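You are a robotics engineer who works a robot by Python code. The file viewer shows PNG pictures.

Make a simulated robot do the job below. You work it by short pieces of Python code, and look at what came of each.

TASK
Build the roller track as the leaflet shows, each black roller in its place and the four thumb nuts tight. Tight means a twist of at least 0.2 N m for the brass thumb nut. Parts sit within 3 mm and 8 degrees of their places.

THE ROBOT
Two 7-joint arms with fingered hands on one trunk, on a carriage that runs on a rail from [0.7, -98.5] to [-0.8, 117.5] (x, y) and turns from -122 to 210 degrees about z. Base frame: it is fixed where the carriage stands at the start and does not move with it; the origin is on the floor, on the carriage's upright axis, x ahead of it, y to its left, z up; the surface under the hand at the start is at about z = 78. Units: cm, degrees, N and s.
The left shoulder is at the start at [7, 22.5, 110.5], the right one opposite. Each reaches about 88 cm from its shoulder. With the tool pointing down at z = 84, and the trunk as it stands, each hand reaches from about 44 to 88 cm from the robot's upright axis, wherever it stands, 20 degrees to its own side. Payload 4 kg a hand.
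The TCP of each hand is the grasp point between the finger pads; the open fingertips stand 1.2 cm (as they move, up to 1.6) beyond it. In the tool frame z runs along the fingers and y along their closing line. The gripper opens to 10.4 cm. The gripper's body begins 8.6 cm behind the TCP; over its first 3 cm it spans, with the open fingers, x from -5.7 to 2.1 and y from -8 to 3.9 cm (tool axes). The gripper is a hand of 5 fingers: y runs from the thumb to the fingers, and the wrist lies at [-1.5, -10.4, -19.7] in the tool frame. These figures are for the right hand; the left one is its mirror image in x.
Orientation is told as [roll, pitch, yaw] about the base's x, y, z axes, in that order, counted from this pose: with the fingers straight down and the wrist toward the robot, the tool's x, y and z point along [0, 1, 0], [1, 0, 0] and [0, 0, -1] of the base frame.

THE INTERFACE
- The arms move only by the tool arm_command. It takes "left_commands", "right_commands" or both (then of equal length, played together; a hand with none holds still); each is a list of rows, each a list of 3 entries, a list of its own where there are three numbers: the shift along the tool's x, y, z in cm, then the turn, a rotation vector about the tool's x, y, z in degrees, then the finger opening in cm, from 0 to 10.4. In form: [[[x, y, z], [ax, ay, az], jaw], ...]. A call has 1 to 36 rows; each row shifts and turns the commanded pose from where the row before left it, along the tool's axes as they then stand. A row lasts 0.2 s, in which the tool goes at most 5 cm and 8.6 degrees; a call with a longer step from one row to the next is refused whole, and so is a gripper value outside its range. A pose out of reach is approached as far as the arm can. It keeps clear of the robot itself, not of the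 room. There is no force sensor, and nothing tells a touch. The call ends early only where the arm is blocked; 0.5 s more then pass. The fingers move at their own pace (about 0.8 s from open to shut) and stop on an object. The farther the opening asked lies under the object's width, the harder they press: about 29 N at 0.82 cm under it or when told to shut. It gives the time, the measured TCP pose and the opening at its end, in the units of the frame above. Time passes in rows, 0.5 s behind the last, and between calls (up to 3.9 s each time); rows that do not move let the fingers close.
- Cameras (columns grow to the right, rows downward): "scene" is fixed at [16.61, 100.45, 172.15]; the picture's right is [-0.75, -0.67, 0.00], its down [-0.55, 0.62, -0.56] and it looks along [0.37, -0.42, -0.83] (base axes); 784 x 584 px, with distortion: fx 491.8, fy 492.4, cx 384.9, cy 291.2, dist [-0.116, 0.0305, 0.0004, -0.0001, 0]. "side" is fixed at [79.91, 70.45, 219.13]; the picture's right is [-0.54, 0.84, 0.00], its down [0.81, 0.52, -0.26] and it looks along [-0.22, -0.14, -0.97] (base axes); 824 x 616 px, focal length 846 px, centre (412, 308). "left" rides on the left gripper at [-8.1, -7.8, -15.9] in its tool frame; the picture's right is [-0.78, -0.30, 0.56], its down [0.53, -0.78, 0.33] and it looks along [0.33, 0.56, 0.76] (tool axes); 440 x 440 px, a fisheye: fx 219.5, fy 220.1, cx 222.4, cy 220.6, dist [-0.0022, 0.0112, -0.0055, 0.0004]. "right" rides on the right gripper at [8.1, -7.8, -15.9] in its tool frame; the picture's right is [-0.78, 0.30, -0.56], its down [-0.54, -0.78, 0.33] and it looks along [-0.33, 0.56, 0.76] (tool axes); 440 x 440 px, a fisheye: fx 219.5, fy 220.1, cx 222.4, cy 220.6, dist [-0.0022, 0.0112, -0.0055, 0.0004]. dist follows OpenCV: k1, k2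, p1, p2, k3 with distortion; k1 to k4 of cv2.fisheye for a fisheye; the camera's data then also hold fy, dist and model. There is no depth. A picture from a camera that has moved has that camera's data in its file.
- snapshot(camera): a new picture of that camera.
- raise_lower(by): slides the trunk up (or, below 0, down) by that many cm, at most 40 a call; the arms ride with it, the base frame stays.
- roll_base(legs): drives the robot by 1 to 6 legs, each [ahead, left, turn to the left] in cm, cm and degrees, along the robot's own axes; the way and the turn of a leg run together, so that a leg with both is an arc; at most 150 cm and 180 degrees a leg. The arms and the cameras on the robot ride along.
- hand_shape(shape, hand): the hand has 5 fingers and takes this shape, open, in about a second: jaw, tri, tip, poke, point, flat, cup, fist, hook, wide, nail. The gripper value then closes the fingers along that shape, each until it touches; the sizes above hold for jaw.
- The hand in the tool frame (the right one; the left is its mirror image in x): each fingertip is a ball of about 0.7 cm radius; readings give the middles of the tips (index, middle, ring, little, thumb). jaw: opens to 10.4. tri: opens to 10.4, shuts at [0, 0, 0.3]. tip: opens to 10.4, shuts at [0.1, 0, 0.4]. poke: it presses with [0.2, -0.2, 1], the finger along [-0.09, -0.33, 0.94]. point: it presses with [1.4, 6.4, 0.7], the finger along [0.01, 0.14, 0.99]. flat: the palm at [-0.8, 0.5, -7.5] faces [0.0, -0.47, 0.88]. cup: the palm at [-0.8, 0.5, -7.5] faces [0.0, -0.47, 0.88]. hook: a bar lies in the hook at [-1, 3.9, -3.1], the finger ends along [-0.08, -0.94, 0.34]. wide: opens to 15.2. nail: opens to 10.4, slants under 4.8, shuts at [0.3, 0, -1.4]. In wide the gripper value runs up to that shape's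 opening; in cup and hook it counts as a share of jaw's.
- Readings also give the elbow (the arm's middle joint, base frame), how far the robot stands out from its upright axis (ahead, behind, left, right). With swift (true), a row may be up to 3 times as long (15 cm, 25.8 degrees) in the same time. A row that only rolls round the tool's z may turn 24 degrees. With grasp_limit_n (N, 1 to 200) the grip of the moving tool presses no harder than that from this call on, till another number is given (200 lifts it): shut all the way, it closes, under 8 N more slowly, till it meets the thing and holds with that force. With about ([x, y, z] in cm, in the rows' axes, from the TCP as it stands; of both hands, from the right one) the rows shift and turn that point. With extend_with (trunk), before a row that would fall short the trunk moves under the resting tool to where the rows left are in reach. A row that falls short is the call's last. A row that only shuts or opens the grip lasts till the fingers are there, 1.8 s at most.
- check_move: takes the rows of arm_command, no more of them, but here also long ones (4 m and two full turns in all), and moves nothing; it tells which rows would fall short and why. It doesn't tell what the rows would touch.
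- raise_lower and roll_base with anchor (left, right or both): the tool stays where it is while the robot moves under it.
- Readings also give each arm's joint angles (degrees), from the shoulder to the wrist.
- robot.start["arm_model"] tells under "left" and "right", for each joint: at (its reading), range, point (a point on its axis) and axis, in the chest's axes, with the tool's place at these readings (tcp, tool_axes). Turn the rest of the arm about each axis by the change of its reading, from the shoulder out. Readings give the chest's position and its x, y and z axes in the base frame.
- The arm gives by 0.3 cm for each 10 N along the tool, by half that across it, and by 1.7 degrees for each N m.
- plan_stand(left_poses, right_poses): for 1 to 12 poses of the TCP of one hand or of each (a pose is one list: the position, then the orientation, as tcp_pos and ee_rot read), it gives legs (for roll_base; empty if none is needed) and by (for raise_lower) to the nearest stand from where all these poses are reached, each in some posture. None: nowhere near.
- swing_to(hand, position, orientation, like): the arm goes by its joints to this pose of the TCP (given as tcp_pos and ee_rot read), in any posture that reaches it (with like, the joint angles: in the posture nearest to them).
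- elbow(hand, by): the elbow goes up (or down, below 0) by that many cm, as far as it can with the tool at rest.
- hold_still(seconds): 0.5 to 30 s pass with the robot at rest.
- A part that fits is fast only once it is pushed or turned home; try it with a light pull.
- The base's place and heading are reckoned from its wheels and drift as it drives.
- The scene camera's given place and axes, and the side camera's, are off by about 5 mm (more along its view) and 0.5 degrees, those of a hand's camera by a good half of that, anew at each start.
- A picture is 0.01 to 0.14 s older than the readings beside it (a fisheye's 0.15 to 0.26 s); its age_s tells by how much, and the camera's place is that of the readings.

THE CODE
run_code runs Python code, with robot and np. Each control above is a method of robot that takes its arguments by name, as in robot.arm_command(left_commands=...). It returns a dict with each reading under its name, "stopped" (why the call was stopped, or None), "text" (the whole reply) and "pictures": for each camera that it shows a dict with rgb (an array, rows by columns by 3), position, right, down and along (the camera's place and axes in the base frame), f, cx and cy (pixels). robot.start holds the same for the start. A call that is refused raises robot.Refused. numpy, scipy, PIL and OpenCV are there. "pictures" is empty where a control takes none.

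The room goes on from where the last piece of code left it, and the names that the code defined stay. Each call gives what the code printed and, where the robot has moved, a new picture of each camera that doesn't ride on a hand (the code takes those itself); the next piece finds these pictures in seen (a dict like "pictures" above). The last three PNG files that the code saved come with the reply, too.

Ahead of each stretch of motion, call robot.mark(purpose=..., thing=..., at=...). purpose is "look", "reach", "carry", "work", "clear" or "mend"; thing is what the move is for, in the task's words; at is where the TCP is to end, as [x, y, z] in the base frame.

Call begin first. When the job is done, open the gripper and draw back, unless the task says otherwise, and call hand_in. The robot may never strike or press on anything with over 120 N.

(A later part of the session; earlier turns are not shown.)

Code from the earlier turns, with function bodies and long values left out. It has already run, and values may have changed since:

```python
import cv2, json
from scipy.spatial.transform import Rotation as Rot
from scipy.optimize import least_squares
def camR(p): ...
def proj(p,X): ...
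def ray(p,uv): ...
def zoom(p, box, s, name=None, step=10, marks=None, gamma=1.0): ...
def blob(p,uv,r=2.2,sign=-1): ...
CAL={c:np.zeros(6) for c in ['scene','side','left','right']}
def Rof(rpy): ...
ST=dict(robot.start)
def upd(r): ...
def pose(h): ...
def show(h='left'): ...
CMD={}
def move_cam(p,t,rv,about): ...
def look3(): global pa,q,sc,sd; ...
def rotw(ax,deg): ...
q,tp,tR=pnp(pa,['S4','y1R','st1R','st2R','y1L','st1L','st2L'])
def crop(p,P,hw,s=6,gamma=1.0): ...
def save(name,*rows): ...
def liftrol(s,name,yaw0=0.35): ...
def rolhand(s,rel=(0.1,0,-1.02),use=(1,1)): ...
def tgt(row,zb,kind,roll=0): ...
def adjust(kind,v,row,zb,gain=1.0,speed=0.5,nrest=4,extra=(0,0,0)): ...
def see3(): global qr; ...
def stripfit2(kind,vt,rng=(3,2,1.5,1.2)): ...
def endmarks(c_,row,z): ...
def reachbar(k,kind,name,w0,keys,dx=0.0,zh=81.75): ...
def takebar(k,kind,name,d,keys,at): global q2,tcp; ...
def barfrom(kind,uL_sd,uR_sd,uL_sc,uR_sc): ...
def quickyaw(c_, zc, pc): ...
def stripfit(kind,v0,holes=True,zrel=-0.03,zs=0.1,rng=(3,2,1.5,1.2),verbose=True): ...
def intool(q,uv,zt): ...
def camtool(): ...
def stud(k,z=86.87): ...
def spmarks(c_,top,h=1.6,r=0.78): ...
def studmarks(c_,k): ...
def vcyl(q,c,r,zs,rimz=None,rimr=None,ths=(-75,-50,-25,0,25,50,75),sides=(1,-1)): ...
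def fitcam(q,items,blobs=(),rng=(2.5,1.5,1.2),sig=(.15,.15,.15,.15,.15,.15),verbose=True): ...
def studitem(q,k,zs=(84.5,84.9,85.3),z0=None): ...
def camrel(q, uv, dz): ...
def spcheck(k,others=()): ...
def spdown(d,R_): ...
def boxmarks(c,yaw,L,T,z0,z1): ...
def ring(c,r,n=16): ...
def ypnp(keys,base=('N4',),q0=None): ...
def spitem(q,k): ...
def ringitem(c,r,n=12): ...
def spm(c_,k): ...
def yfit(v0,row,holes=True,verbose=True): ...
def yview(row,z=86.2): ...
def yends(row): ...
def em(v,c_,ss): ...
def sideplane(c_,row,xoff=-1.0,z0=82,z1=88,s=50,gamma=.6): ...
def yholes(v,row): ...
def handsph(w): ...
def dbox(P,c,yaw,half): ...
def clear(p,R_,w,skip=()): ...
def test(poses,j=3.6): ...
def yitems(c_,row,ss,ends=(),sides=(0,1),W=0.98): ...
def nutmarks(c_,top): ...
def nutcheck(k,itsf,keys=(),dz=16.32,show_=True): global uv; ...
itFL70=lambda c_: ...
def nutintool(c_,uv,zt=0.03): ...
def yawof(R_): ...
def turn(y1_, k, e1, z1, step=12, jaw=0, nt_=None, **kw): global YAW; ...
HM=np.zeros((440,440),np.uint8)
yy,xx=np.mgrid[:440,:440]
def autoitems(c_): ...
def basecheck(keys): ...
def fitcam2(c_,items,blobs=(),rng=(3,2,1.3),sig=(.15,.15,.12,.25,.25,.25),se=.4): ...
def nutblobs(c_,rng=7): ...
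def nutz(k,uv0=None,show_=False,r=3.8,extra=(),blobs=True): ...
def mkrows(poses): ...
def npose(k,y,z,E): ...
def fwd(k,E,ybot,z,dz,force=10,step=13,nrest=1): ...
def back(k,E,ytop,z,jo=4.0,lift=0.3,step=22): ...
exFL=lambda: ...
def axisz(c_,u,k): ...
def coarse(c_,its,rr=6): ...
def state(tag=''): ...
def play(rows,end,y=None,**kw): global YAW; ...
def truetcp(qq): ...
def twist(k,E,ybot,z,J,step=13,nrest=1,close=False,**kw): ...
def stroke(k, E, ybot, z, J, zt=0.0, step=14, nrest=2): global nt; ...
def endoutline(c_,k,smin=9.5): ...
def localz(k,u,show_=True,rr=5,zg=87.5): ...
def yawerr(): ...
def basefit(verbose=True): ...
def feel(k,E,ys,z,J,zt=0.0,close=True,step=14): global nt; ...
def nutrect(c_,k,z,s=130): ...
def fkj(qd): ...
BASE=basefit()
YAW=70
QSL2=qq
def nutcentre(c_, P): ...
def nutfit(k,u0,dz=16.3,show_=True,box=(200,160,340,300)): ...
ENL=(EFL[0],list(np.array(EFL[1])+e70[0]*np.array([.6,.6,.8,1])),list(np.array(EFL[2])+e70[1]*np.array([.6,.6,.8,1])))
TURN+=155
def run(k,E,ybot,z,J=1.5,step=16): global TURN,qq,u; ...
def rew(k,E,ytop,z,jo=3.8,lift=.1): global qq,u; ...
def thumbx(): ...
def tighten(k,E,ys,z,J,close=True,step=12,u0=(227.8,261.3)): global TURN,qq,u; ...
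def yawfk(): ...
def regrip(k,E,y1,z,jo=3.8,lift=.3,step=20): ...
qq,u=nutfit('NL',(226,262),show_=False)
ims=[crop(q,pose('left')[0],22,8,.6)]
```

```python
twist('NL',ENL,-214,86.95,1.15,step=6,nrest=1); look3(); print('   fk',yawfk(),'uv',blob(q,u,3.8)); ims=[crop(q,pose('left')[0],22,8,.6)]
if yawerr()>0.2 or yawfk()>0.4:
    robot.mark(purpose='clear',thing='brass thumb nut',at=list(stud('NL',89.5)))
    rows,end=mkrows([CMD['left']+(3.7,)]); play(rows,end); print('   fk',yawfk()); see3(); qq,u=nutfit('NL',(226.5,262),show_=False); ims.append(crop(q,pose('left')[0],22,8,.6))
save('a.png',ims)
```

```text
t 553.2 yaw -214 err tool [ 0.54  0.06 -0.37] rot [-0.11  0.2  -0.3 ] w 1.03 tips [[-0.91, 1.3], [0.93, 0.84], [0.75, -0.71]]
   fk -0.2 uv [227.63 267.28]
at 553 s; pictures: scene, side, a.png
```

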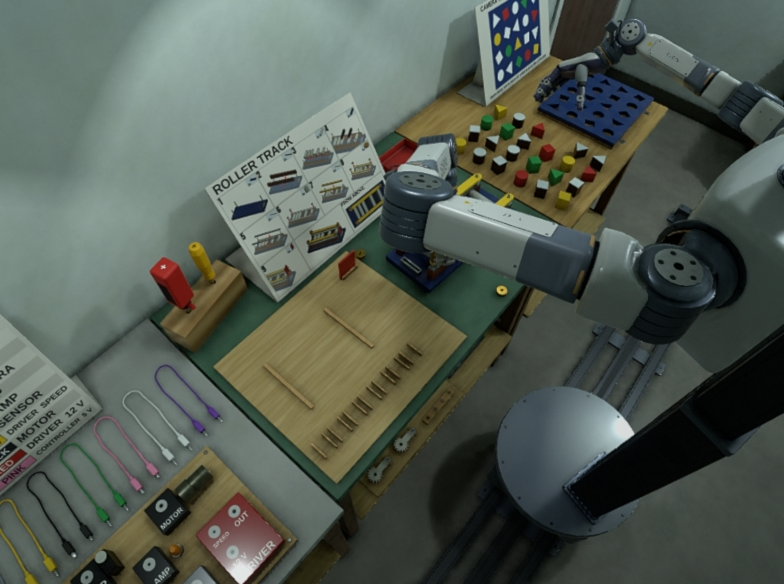

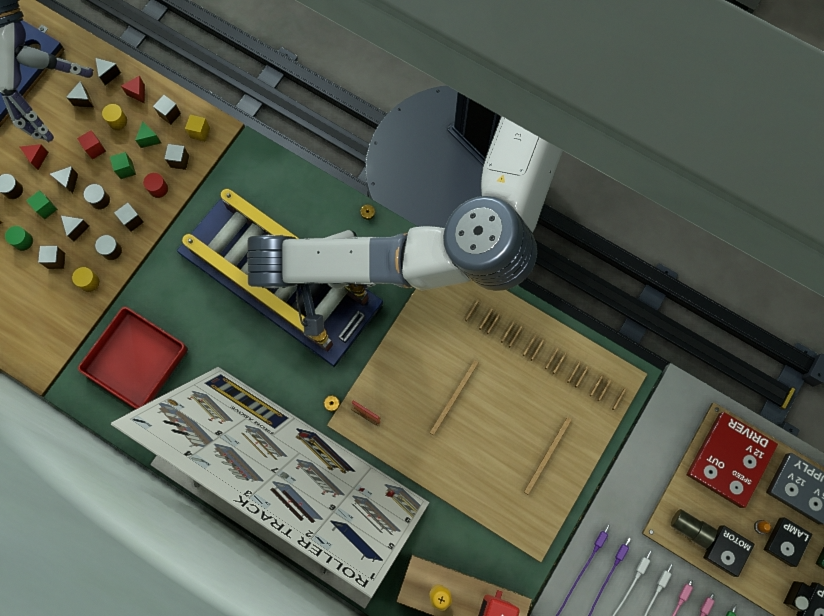

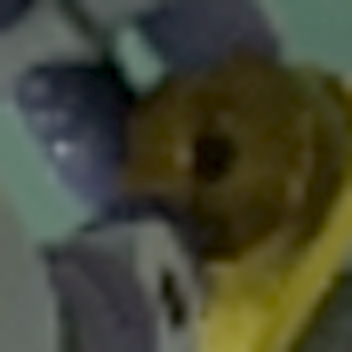

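```python
rows,end=mkrows([CMD['left']+(3.8,)]); play(rows,end); print('   fk',yawfk()); see3(); print(basefit()); qq,u=nutfit('NL',(226.5,262),show_=False); show()
zoom(q,(190,230,270,300),14,'a.png',gamma=.6); QNL=qq
localz('NL',u)
```

```text
t 554.5 yaw -214 err tool [ 0.02  0.09 -0.19] rot [ 0.03  0.22 -0.2 ] w 3.81 tips [[-0.82, 2.6], [0.81, 2.59], [0.06, -2.72]]
   fk -0.04
right shift [[-0.27000001072883606, -0.2199999988079071], [-0.49000000953674316, -0.2199999988079071], [-0.5199999809265137, -0.1599999964237213]]
base [55.96 28.31 -3.89] [45, 27] was [55.92 28.32 -3.76]
[55.96 28.31 -3.89]
cam [ 0.27  0.15 -0.05  0.05  0.39 -0.08] [(9, 0.18), (7, 0.32), (8, 0.14), (10, 0.18), (12, 0.16)] [[-0.2, -0.3]]
uv [225.12 262.82] rel [-0.26  0.04 87.07] axis (np.float64(87.42), array([-0.02,  0.09])) tcp [51.88 42.33 87.18] cmd [51.71 42.17 86.95]
t 554.5 stopped None pos [51.63, 42.2, 87.14] rot [0.1, -0.2, 145.8] w 3.81 q [85.7, 31.0, -112.0, 80.3, 108.5, -98.2, -152.0] elbow [45.48, 60.57, 120.05] chest [-0.19, 33.06, 123.25]
  tips [[-0.82, 2.6, 0.38], [0.81, 2.59, 0.4], [2.52, -0.72, -5.61], [3.56, -0.87, -6.18], [0.06, -2.72, 0.4]]
local shift -2.5 -0.25 19 nut z 87.53 cross [-0.01  0.05]
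at 555 s; pictures: scene, side, a.png, b.png
```

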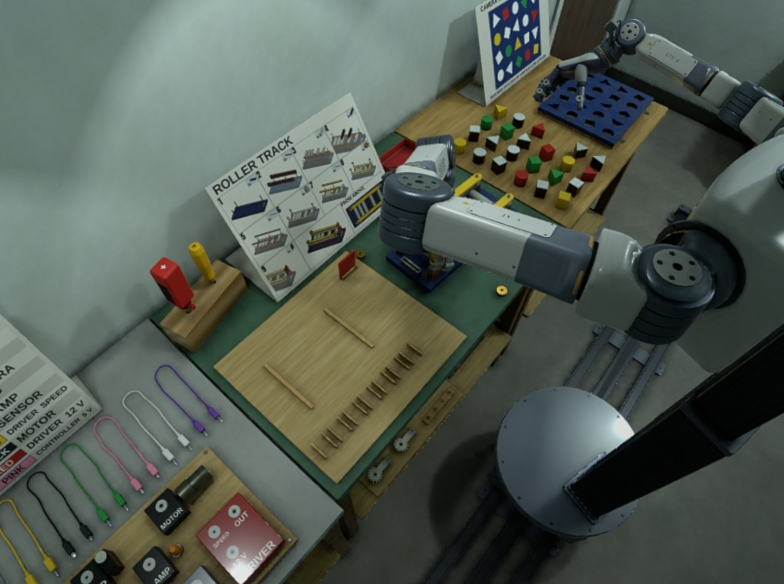

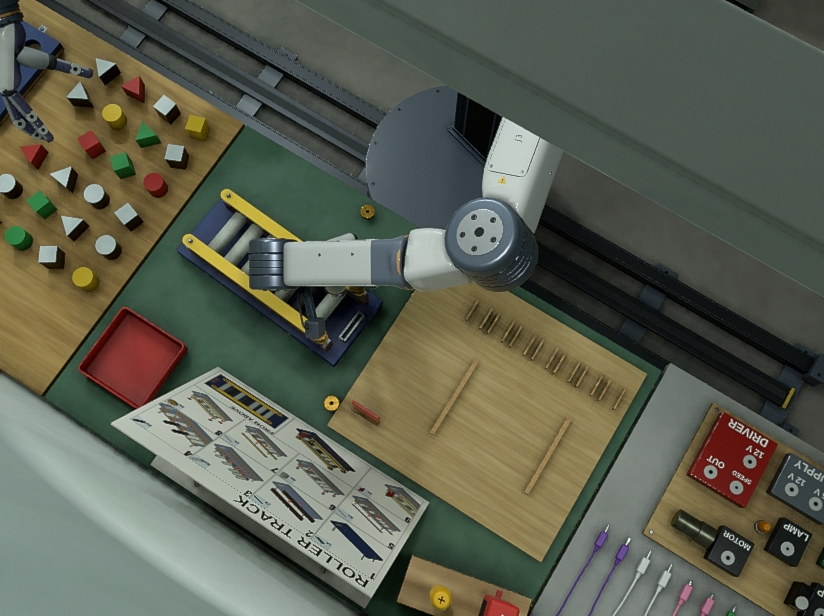

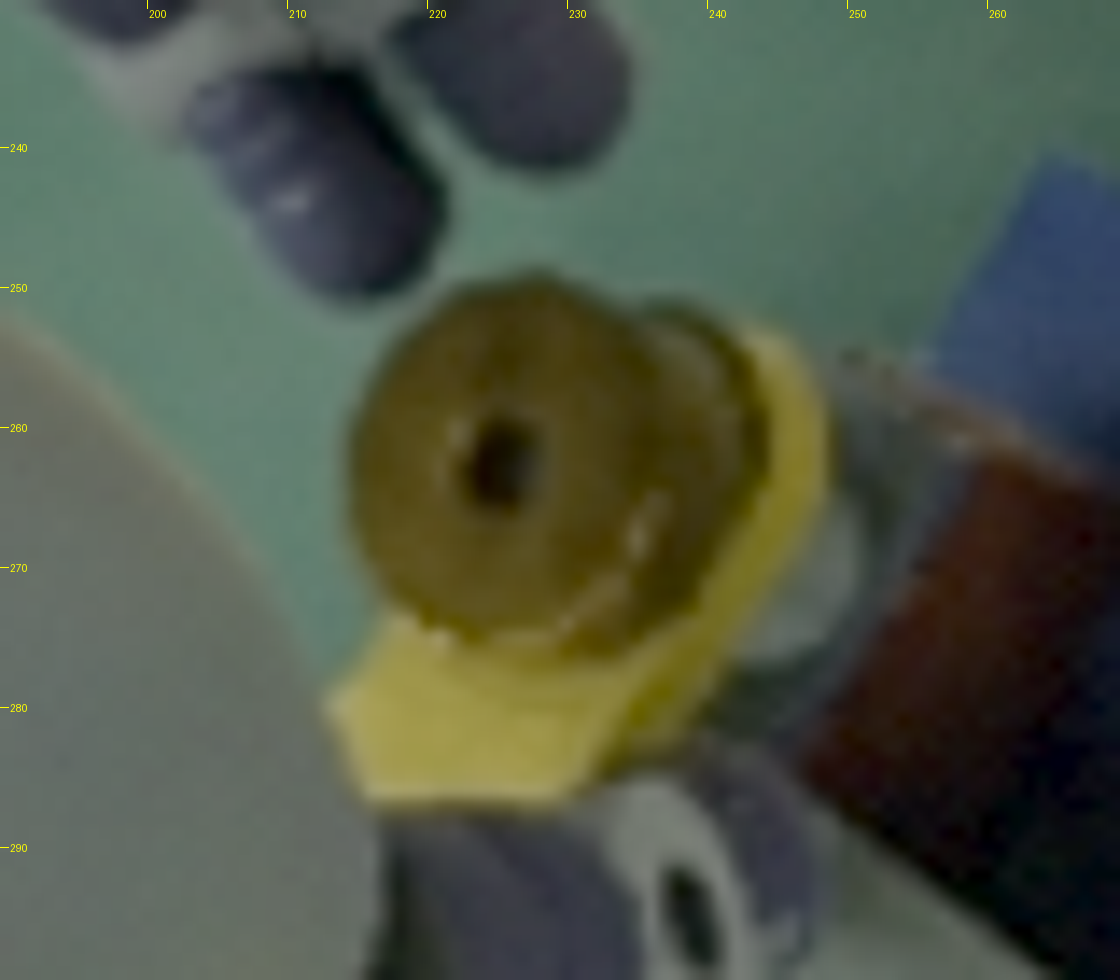

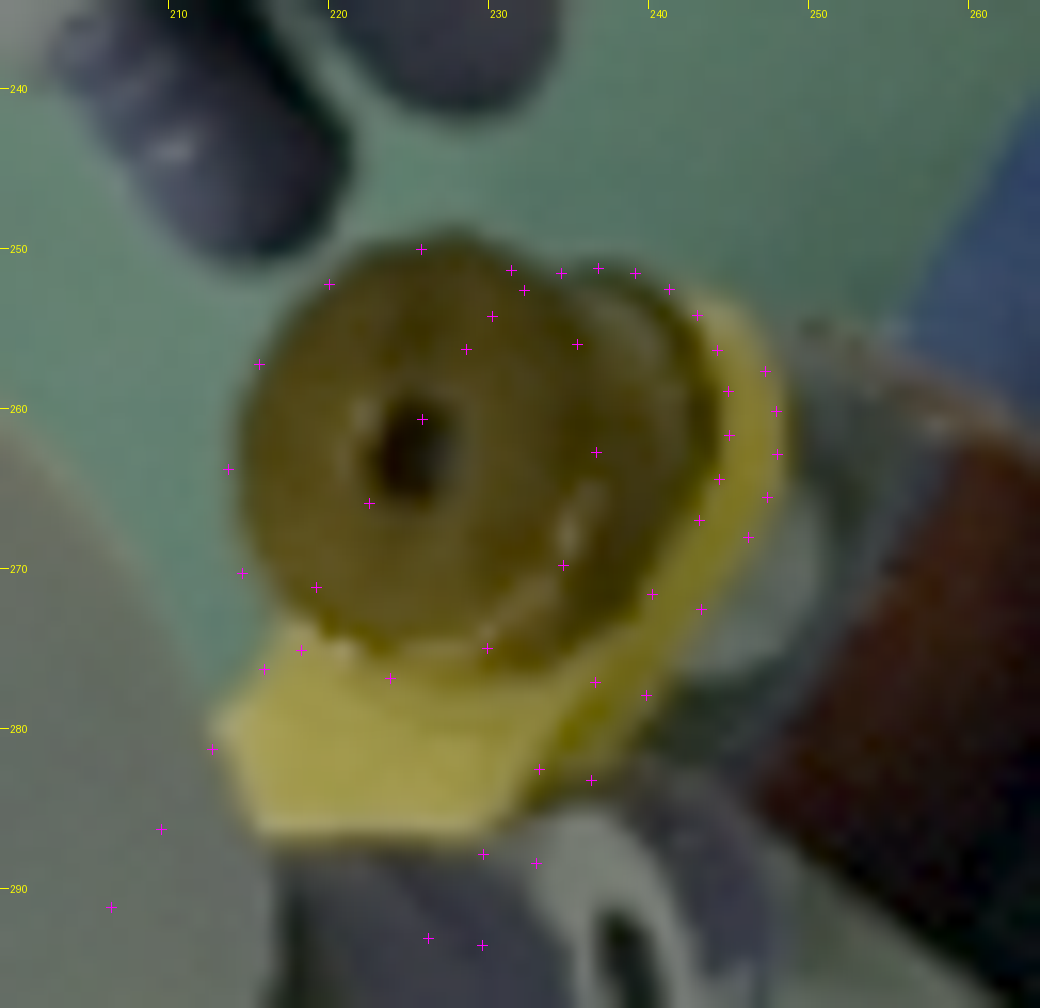

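```python
robot.mark(purpose='work',thing='brass thumb nut',at=list(stud('NL',87.2)))
nt=np.array([.03,.04,0])
regrip('NL',ENL,-176,86.95,lift=.05); print('fk',yawfk()); look3(); u=blob(q,(225,262.8),3.8); print(u,nutintool(q,u,-.2))
ims=[crop(q,pose('left')[0],22,8,.6)]
twist('NL',ENL,-190,86.95,1.2,step=5,nrest=1,close=True); look3(); print('   fk',yawfk(),'uv',blob(q,u,3.8)); ims.append(crop(q,pose('left')[0],22,8,.6))
save('a.png',ims)
```

```text
t 555.9 yaw -176 err tool [-0.22  0.08 -0.24] rot [0.2  0.01 0.  ] w 3.85 tips [[-0.82, 2.6], [0.81, 2.59], [0.06, -2.72]]
fk 0.04
[225.62 262.34] [ 0.15  0.03 -0.2 ]
t 558.0 yaw -190 err tool [ 0.16 -0.18 -0.55] rot [-0.04 -0.2  -0.4 ] w 1.41 tips [[-0.89, 1.31], [0.94, 1.31], [0.03, -1.39]]
   fk -0.14 uv [227.46 261.28]
at 558 s; pictures: scene, side, a.png
```

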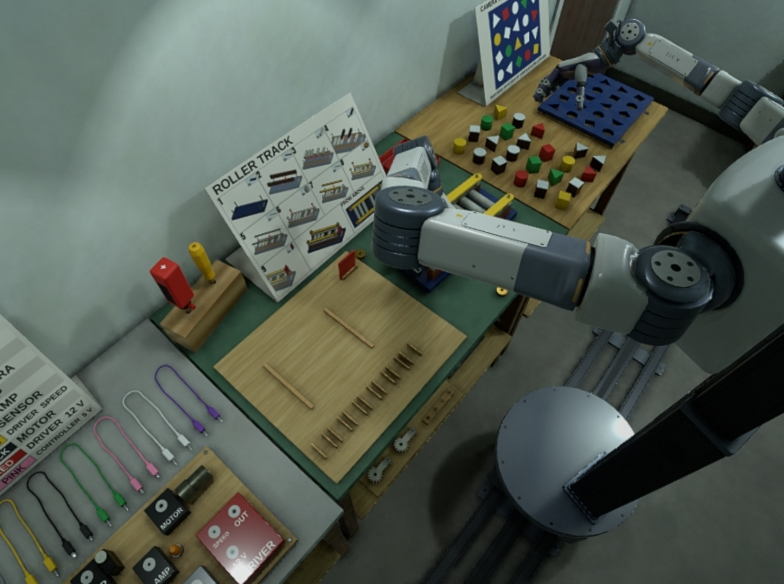

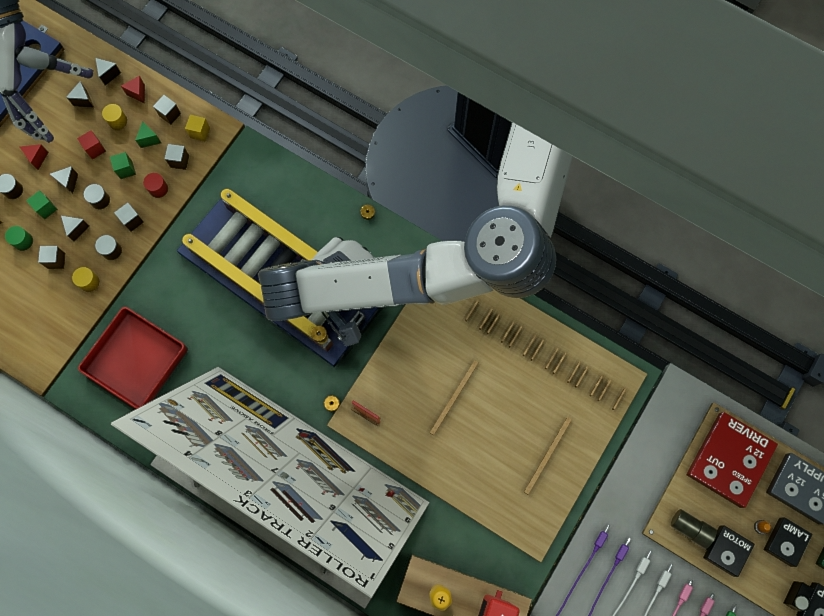

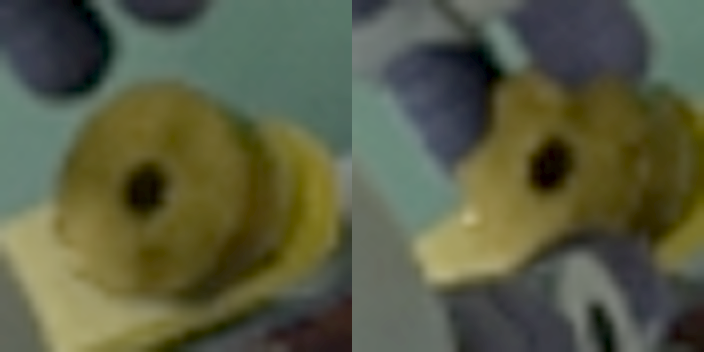

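```python
LOG=[]
def logit(tag):
    look3(); LOG.append((tag,YAW,q,dict(ST),CMD['left'])); u_=blob(q,(227.5,261.5),3.8); print('   ',tag,'fk',yawfk(),'ee %.2f'%yawerr(),'uv',u_.round(1),'tipz',np.array(ST['left_fingertips'])[[0,1,4],2]); return crop(q,pose('left')[0],26,12,.6)
ims=[logit('a')]
twist('NL',ENL,-203,86.95,1.2,step=5,nrest=1); ims.append(logit('b'))
save('a.png',ims)
```

```text
a fk -0.14 ee -0.40 uv [226.2 261.7] tipz [0.36 0.39 0.18]
t 559.9 yaw -203 err tool [-0.02  0.04 -0.46] rot [-0.01  0.22 -0.3 ] w 1.17 tips [[-1.0, 1.24], [0.83, 1.05], [-0.1, -1.58]]
    b fk -0.03 ee -0.30 uv [227.1 262.5] tipz [0.41 0.33 0.28]
at 560 s; pictures: scene, side, a.png
```

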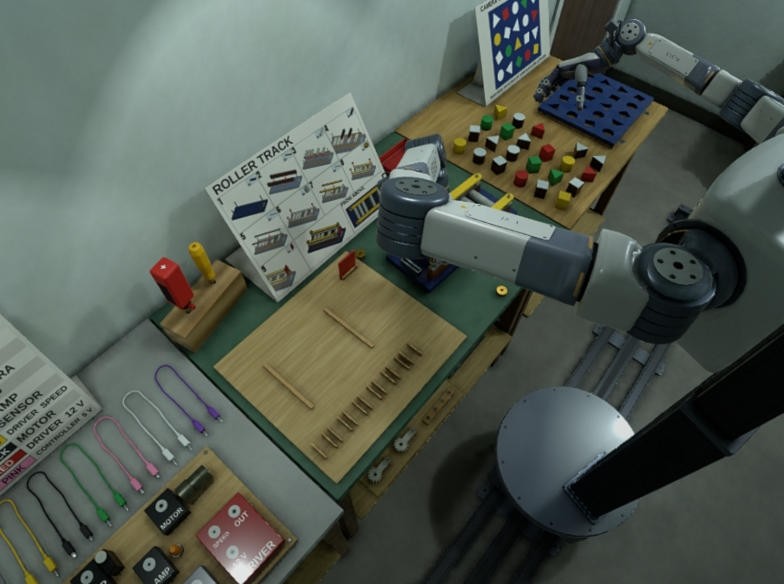

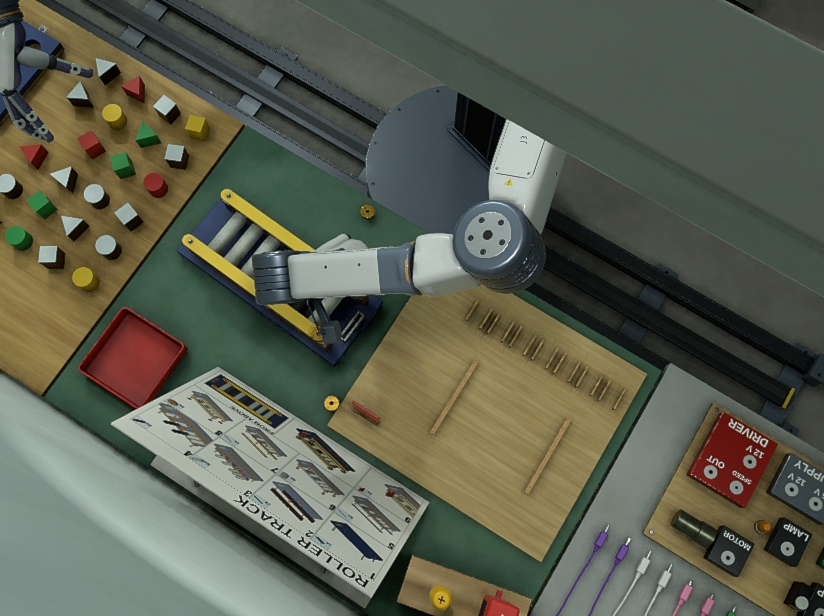

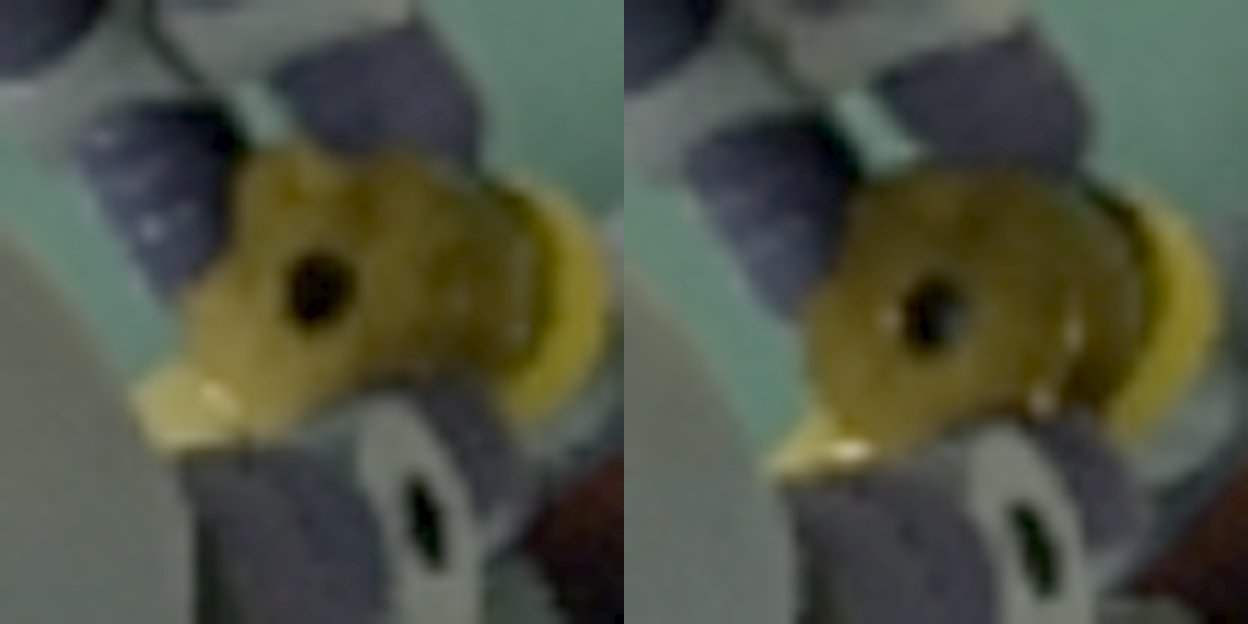

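```python
def toolcam(c_,STx):
    p_,R_=np.array(STx['left_tcp_pos'],float),Rof(STx['left_ee_rot']); Rc_=camR(c_)@R_
    o=np.array([-8.1,-7.8,-15.9])+Rc_.T@CAL['left'][:3]
    t=dict(c_); t['position']=o; t['right'],t['down'],t['along']=Rc_; return t
print(CAL['left'])
TCM=toolcam(q,ST); print(TCM['position'],camR(TCM))
def sil(c_,P,r,n=16):
    d=P-c_['position']; d/=np.linalg.norm(d); a=np.cross(d,[1,0,0]); a/=np.linalg.norm(a); b=np.cross(d,a)
    return proj(c_,np.array([P+r*(np.cos(t)*a+np.sin(t)*b) for t in np.linspace(0,2*np.pi,n,endpoint=False)]+[P]))
ims=[]
for img,tp in ((QNL['rgb'],[[-0.86,2.6,0.38],[0.86,2.6,0.38],[0.02,-2.72,0.33]]),(LOG[0][2]['rgb'],np.array(LOG[0][3]['left_fingertips'])[[0,1,4]]),(QSL2['rgb'],[[-0.88,1.68,0.34],[0.9,1.46,0.4],[0.01,-1.67,0.36]])):
    m=np.vstack([sil(TCM,np.array(P,float),.7) for P in tp]); ims.append(np.array(zoom(img,(198,222,256,302),10,gamma=.6,marks=m)))
save('a.png',ims)
```

```text
[-0.31 -0.11 -0.2   0.12  0.13 -0.19]
[ -7.98  -7.73 -16.26] [[-0.78 -0.29  0.55]
 [ 0.53 -0.78  0.34]
 [ 0.33  0.55  0.76]]
at 560 s; pictures: a.png
```

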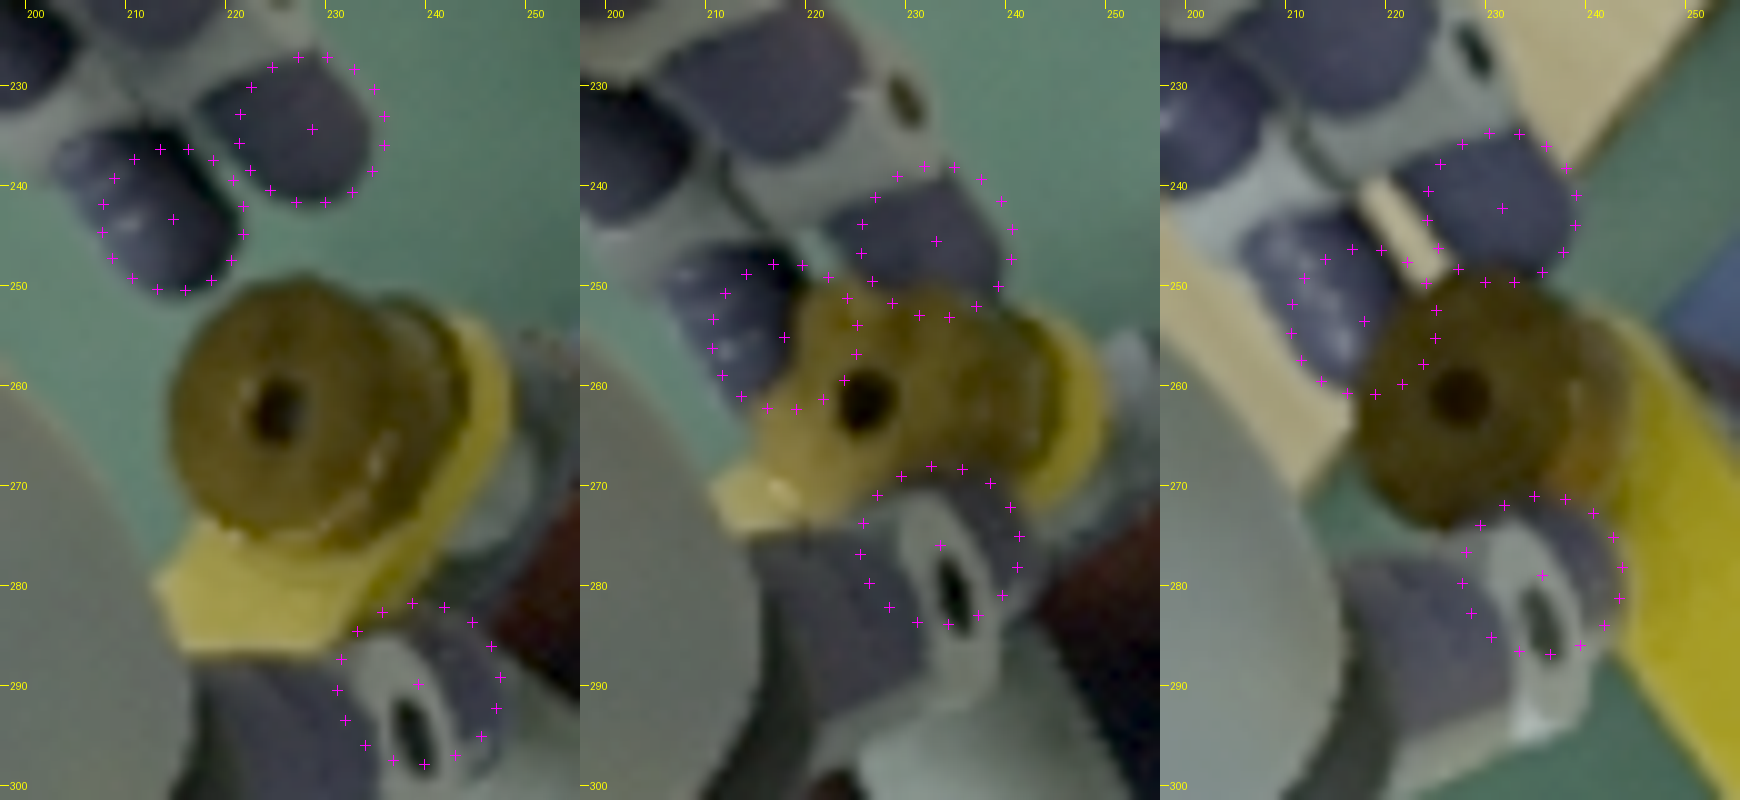

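```python
ims=[]
for i in range(5):
    r=robot.snapshot(camera='left'); im=r['pictures']['left']; print(r.get('clock'),im.get('age_s'),blob(im,(227,262),3.8).round(2),r.get('left_grip_width'),np.array(r.get('left_fingertips',np.zeros((5,3))))[[0,1,4]].tolist(),r.get('left_ee_rot'))
    ims.append(np.array(zoom(im,(204,236,254,290),7,gamma=.6)))
save('a.png',ims); print(r['text'][:1500])
```

```text
None 0.213 [227.05 262.63] None [[0.0, 0.0, 0.0], [0.0, 0.0, 0.0], [0.0, 0.0, 0.0]] None
None 0.213 [227.05 262.56] None [[0.0, 0.0, 0.0], [0.0, 0.0, 0.0], [0.0, 0.0, 0.0]] None
None 0.213 [227.05 262.6 ] None [[0.0, 0.0, 0.0], [0.0, 0.0, 0.0], [0.0, 0.0, 0.0]] None
None 0.213 [227.06 262.57] None [[0.0, 0.0, 0.0], [0.0, 0.0, 0.0], [0.0, 0.0, 0.0]] None
None 0.213 [227.04 262.62] None [[0.0, 0.0, 0.0], [0.0, 0.0, 0.0], [0.0, 0.0, 0.0]] None
taken
at 560 s; pictures: a.png
```

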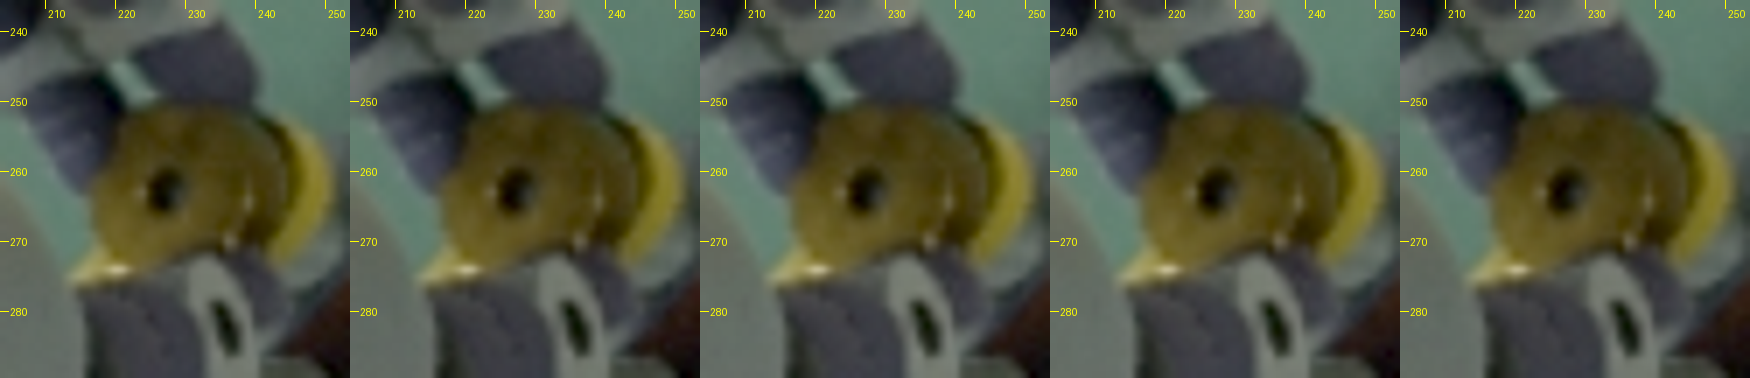

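```python
ims=[]
for i in range(4):
    upd(robot.hold_still(seconds=.5)); state('t %.1f'%ST['clock']); ims.append(logit('h%d'%i))
save('a.png',[cv2.resize(a,None,fx=.65,fy=.65) for a in ims])
```

```text
t 560.4 yaw -203 err tool [ 0.08  0.   -0.45] rot [-0.05  0.13 -0.3 ] w 1.02 tips [[-1.0, 1.24], [0.83, 1.05], [-0.08, -1.54]]
    h0 fk -0.02 ee -0.30 uv [226.9 262.1] tipz [0.41 0.33 0.31]
t 561.1 yaw -203 err tool [ 0.12  0.1  -0.29] rot [-0.05  0.13 -0.2 ] w 1.15 tips [[-1.0, 1.24], [0.83, 1.05], [-0.07, -1.65]]
    h1 fk 0.08 ee -0.20 uv [225.6 262.5] tipz [0.41 0.33 0.35]
t 561.7 yaw -203 err tool [ 0.13  0.09 -0.3 ] rot [-0.05  0.13 -0.2 ] w 1.04 tips [[-1.0, 1.24], [0.83, 1.05], [0.01, -1.56]]
    h2 fk 0.08 ee -0.20 uv [226.5 262.3] tipz [0.41 0.33 0.34]
t 562.6 yaw -203 err tool [ 0.13  0.08 -0.27] rot [-0.14  0.17 -0.2 ] w 1.23 tips [[-1.0, 1.24], [0.83, 1.05], [0.01, -1.56]]
    h3 fk 0.02 ee -0.20 uv [226.5 262.6] tipz [0.41 0.33 0.34]
at 563 s; pictures: scene, side, a.png
```

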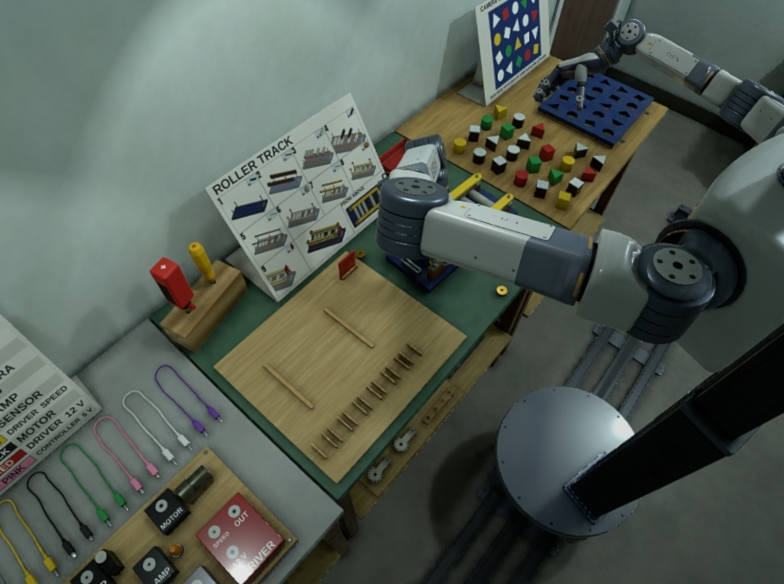

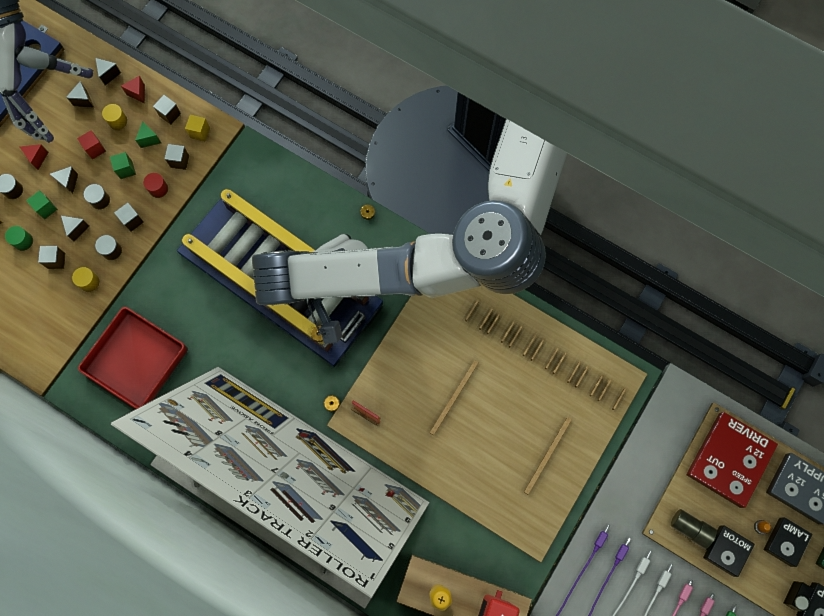

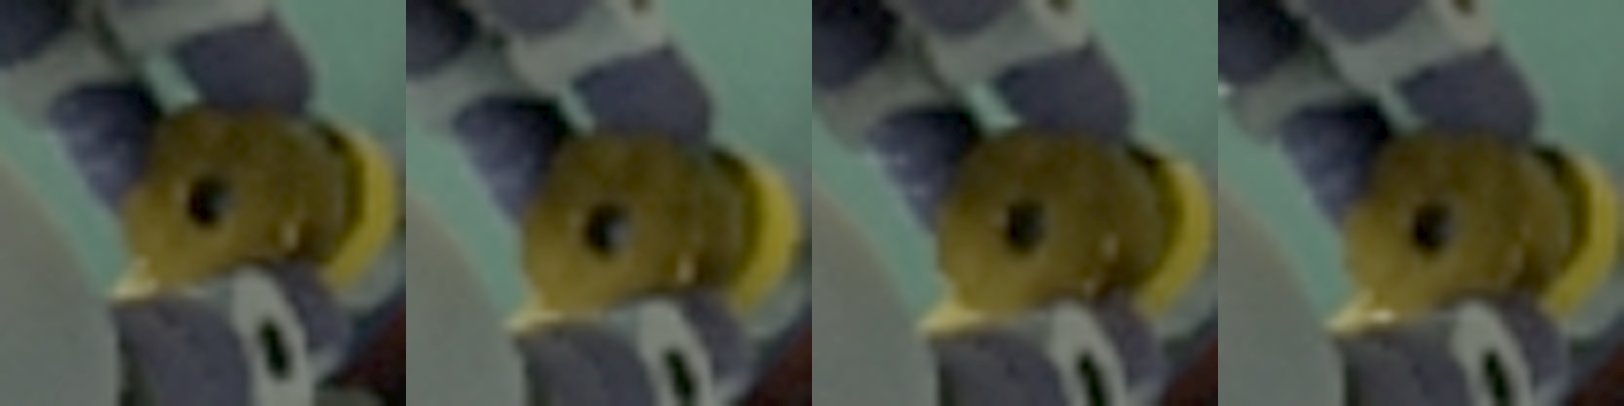

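```python
p,R_=npose('NL',-203,87.15,ENL)
rows,end=mkrows([CMD['left']+(3.4,),(p,R_,3.4)]); play(rows,end); ims=[logit('open')]
rows,end=mkrows([CMD['left']+(1.5,)]); play(rows,end); ims.append(logit('closed'))
twist('NL',ENL,-220,87.15,1.5,step=5,nrest=1); ims.append(logit('tw'))
save('a.png',[cv2.resize(a,None,fx=.9,fy=.9) for a in ims])
```

```text
t 564.1 yaw -203 err tool [-0.14  0.06 -0.25] rot [-0.05  0.13 -0.3 ] w 3.23 tips [[-0.76, 2.39], [0.87, 2.39], [0.0, -2.53]]
    open fk -0.08 ee -0.30 uv [225.1 262.8] tipz [0.42 0.33 0.4 ]
t 565.4 yaw -203 err tool [-0.16  0.03 -0.21] rot [-0.05  0.13 -0.3 ] w 1.85 tips [[-0.86, 1.39], [0.91, 1.58], [0.03, -1.64]]
    closed fk 0.04 ee -0.30 uv [225.3 262.9] tipz [0.4  0.25 0.16]
t 566.8 yaw -220 err tool [-0.11  0.05 -0.29] rot [ 0.09 -0.21  0.  ] w 1.85 tips [[-0.86, 1.39], [0.9, 1.44], [-0.24, -1.72]]
    tw fk 0.28 ee 0.00 uv [225.8 263.1] tipz [0.4  0.39 0.27]
at 567 s; pictures: scene, side, a.png
```

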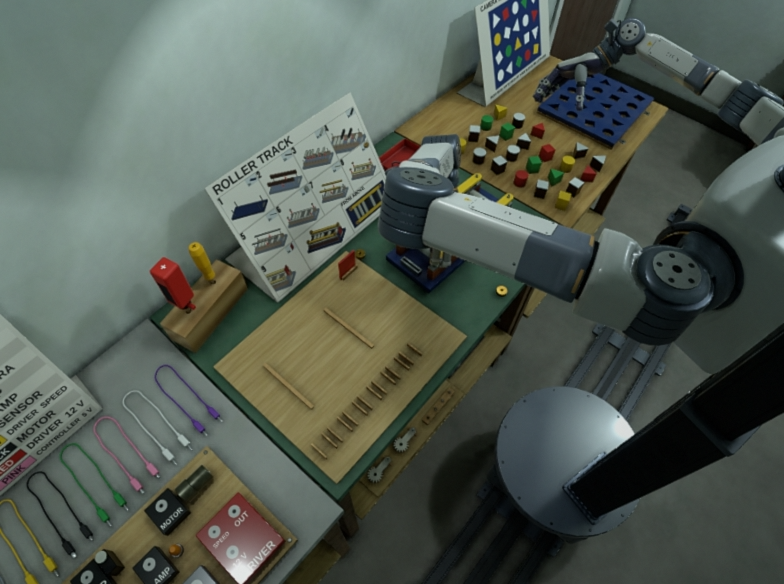

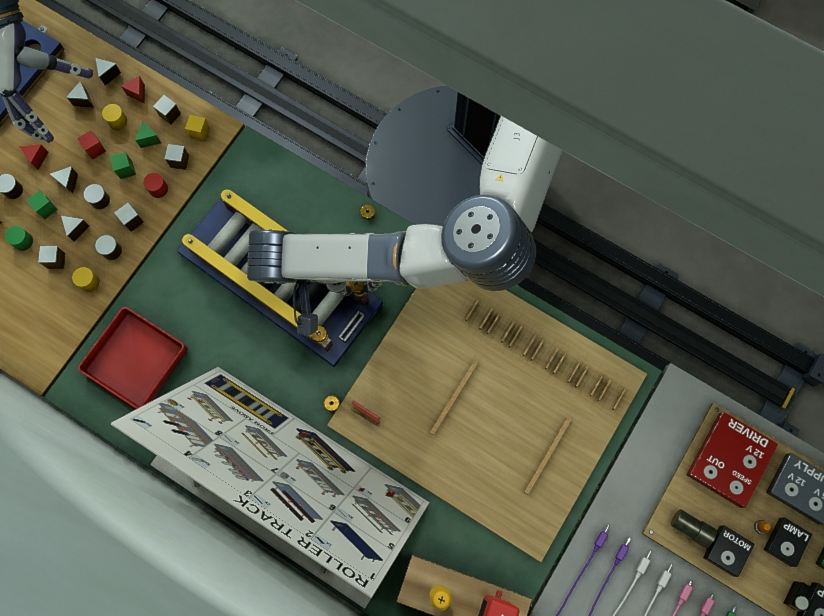

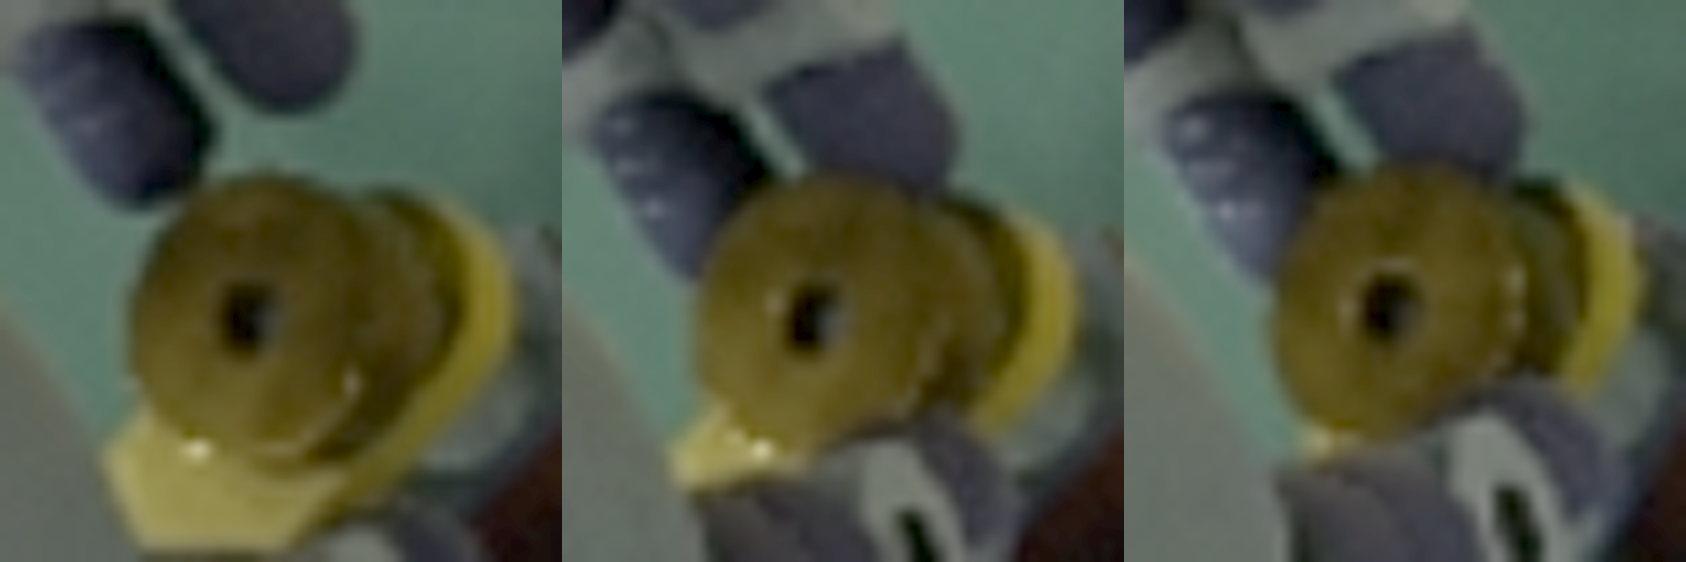

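```python
twist('NL',ENL,-228,87.15,1.5,step=4,nrest=1); ims=[logit('tw2')]; print(ST['left_joint angles'])
save('a.png',ims)
```

```text
t 567.8 yaw -228 err tool [-0.27  0.08 -0.31] rot [ 0.42 -0.16 -0.2 ] w 1.74 tips [[-0.86, 1.39], [0.9, 1.44], [-0.24, -1.72]]
    tw2 fk -0.01 ee -0.20 uv [225.3 263.9] tipz [0.4  0.39 0.27]
[87.9, 29.4, -114.7, 83.9, 103.6, -99.4, -160.3]
at 568 s; pictures: scene, side, a.png
```

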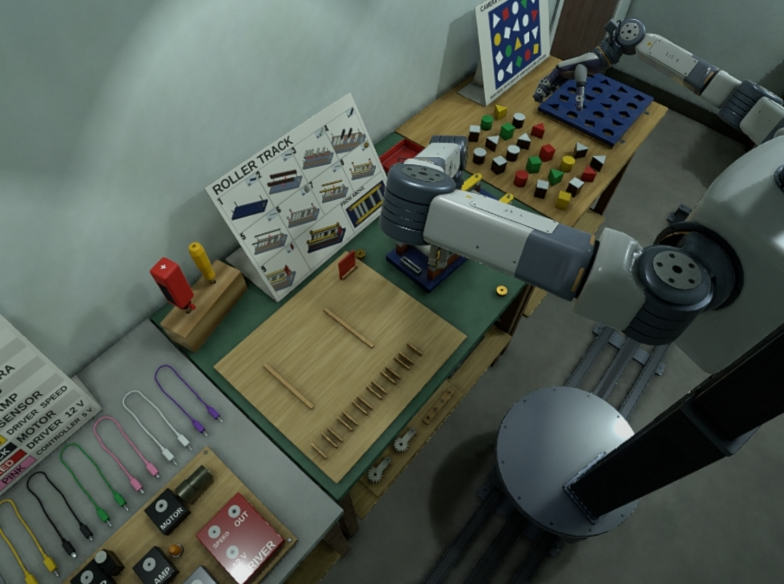

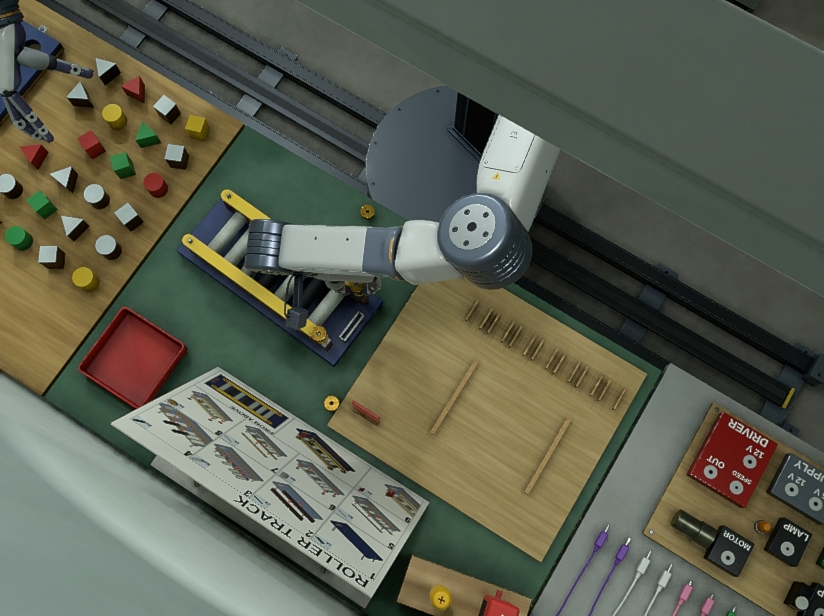

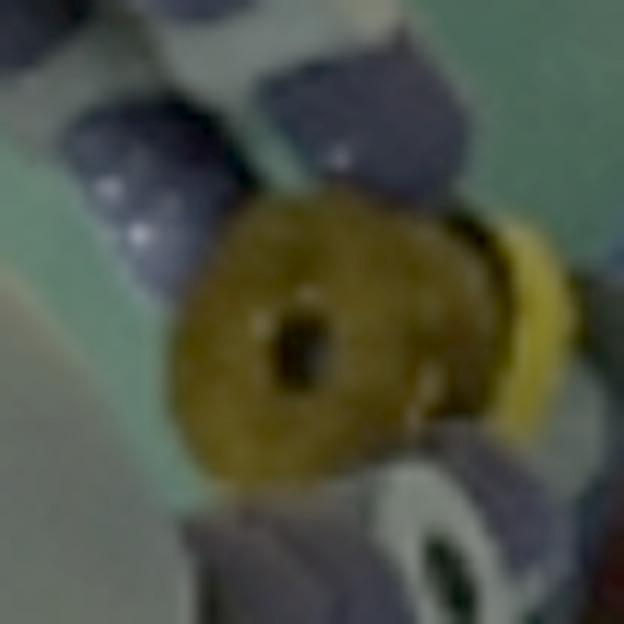

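```python
def relmotion(qa,qb,tcp=None):
    ga,gb=[cv2.GaussianBlur(cv2.cvtColor(c['rgb'],cv2.COLOR_RGB2GRAY),(0,0),.7) for c in (qa,qb)]
    M=((cv2.dilate((HM>0).astype(np.uint8),np.ones((15,15)))==0)&(np.hypot(xx-222,yy-220)<205)&(np.hypot(xx-228,yy-260)>50)).astype(np.uint8)
    pa_=cv2.goodFeaturesToTrack(ga,400,.01,6,mask=M); pb_,st,er=cv2.calcOpticalFlowPyrLK(ga,gb,pa_,None,winSize=(13,13),maxLevel=2,criteria=(3,40,.003))
    A=pa_[st[:,0]>0,0]; B=pb_[st[:,0]>0,0]; P=[]; o=qa['position']; keep=[]
    for i,a in enumerate(A):
        d=ray(qa,a); Pp=o+d*150
        if d[2]<-.05:
            t=o+d*(78.3-o[2])/d[2]
            Pp=t if 34<t[0]<100 and -60<t[1]<140 else o+d*min(200,-o[2]/d[2])
            l=rotw([0,0,1],-BASE[2])@(o+d*(84-o[2])/d[2]-[BASE[0],BASE[1],0])
            if abs(l[0])<7 and abs(l[1])<16: Pp=o+d*(84-o[2])/d[2]
        P.append(Pp)
    P=np.array(P); tcp=pose('left')[0] if tcp is None else tcp
    s=least_squares(lambda v:((proj(move_cam(qa,v[:3],v[3:],tcp),P)-proj(qa,P)-(B-A))/.08).ravel(),np.zeros(6),loss='cauchy')
    r=s.fun.reshape(-1,2)*.08; print('relmotion d',s.x[:3].round(3),'rot',s.x[3:].round(3),'n',len(P),'med res',np.median(np.hypot(*r.T)).round(3)); return s.x
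q_a=LOG[-1][2]
upd(robot.hold_still(seconds=.5)); logit('held'); q_b=q
rows,end=mkrows([CMD['left']+(3.4,)]); play(rows,end); ims=[logit('open')]; q_c=q
relmotion(q_a,q_b); relmotion(q_b,q_c)
print([l[0] for l in LOG])
for i in range(1,8): print(LOG[i][0],LOG[i+1][0],end=' '); relmotion(LOG[i][2],LOG[i+1][2])
save('a.png',ims)
```

```text
held fk -0.0 ee -0.20 uv [224.7 264. ] tipz [0.34 0.42 0.28]
t 569.6 yaw -228 err tool [-0.14  0.08 -0.19] rot [ 0.42 -0.02 -0.3 ] w 3.47 tips [[-0.87, 2.36], [0.88, 2.41], [0.06, -2.56]]
    open fk -0.27 ee -0.30 uv [226.4 263.8] tipz [0.37 0.37 0.3 ]
relmotion d [ 0.07  0.03 -0.03] rot [ 0.07 -0.   -0.19] n 168 med res 0.55
relmotion d [-0.18 -0.09 -0.02] rot [-0.04  0.05 -0.23] n 175 med res 0.198
['a', 'b', 'h0', 'h1', 'h2', 'h3', 'open', 'closed', 'tw', 'tw2', 'held', 'open']
b h0 relmotion d [ 0.02 -0.03 -0.02] rot [ 0.   -0.01  0.05] n 187 med res 0.132
h0 h1 relmotion d [ 0.01  0.11 -0.05] rot [0.03 0.12 0.01] n 193 med res 0.358
h1 h2 relmotion d [-0.02 -0.06 -0.02] rot [ 0.   -0.05  0.01] n 186 med res 0.302
h2 h3 relmotion d [-0.02  0.    0.03] rot [ 0.04 -0.01 -0.02] n 207 med res 0.107
h3 open relmotion d [ 0.02  0.07 -0.15] rot [-0.01 -0.03 -0.03] n 186 med res 0.433
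open closed relmotion d [0.06 0.03 0.12] rot [0.04 0.06 0.01] n 188 med res 0.367
closed tw relmotion d [-0.08 -1.06  1.98] rot [ 0.88 -0.25 -0.33] n 152 med res 47.66
at 570 s; pictures: scene, side, a.png
```

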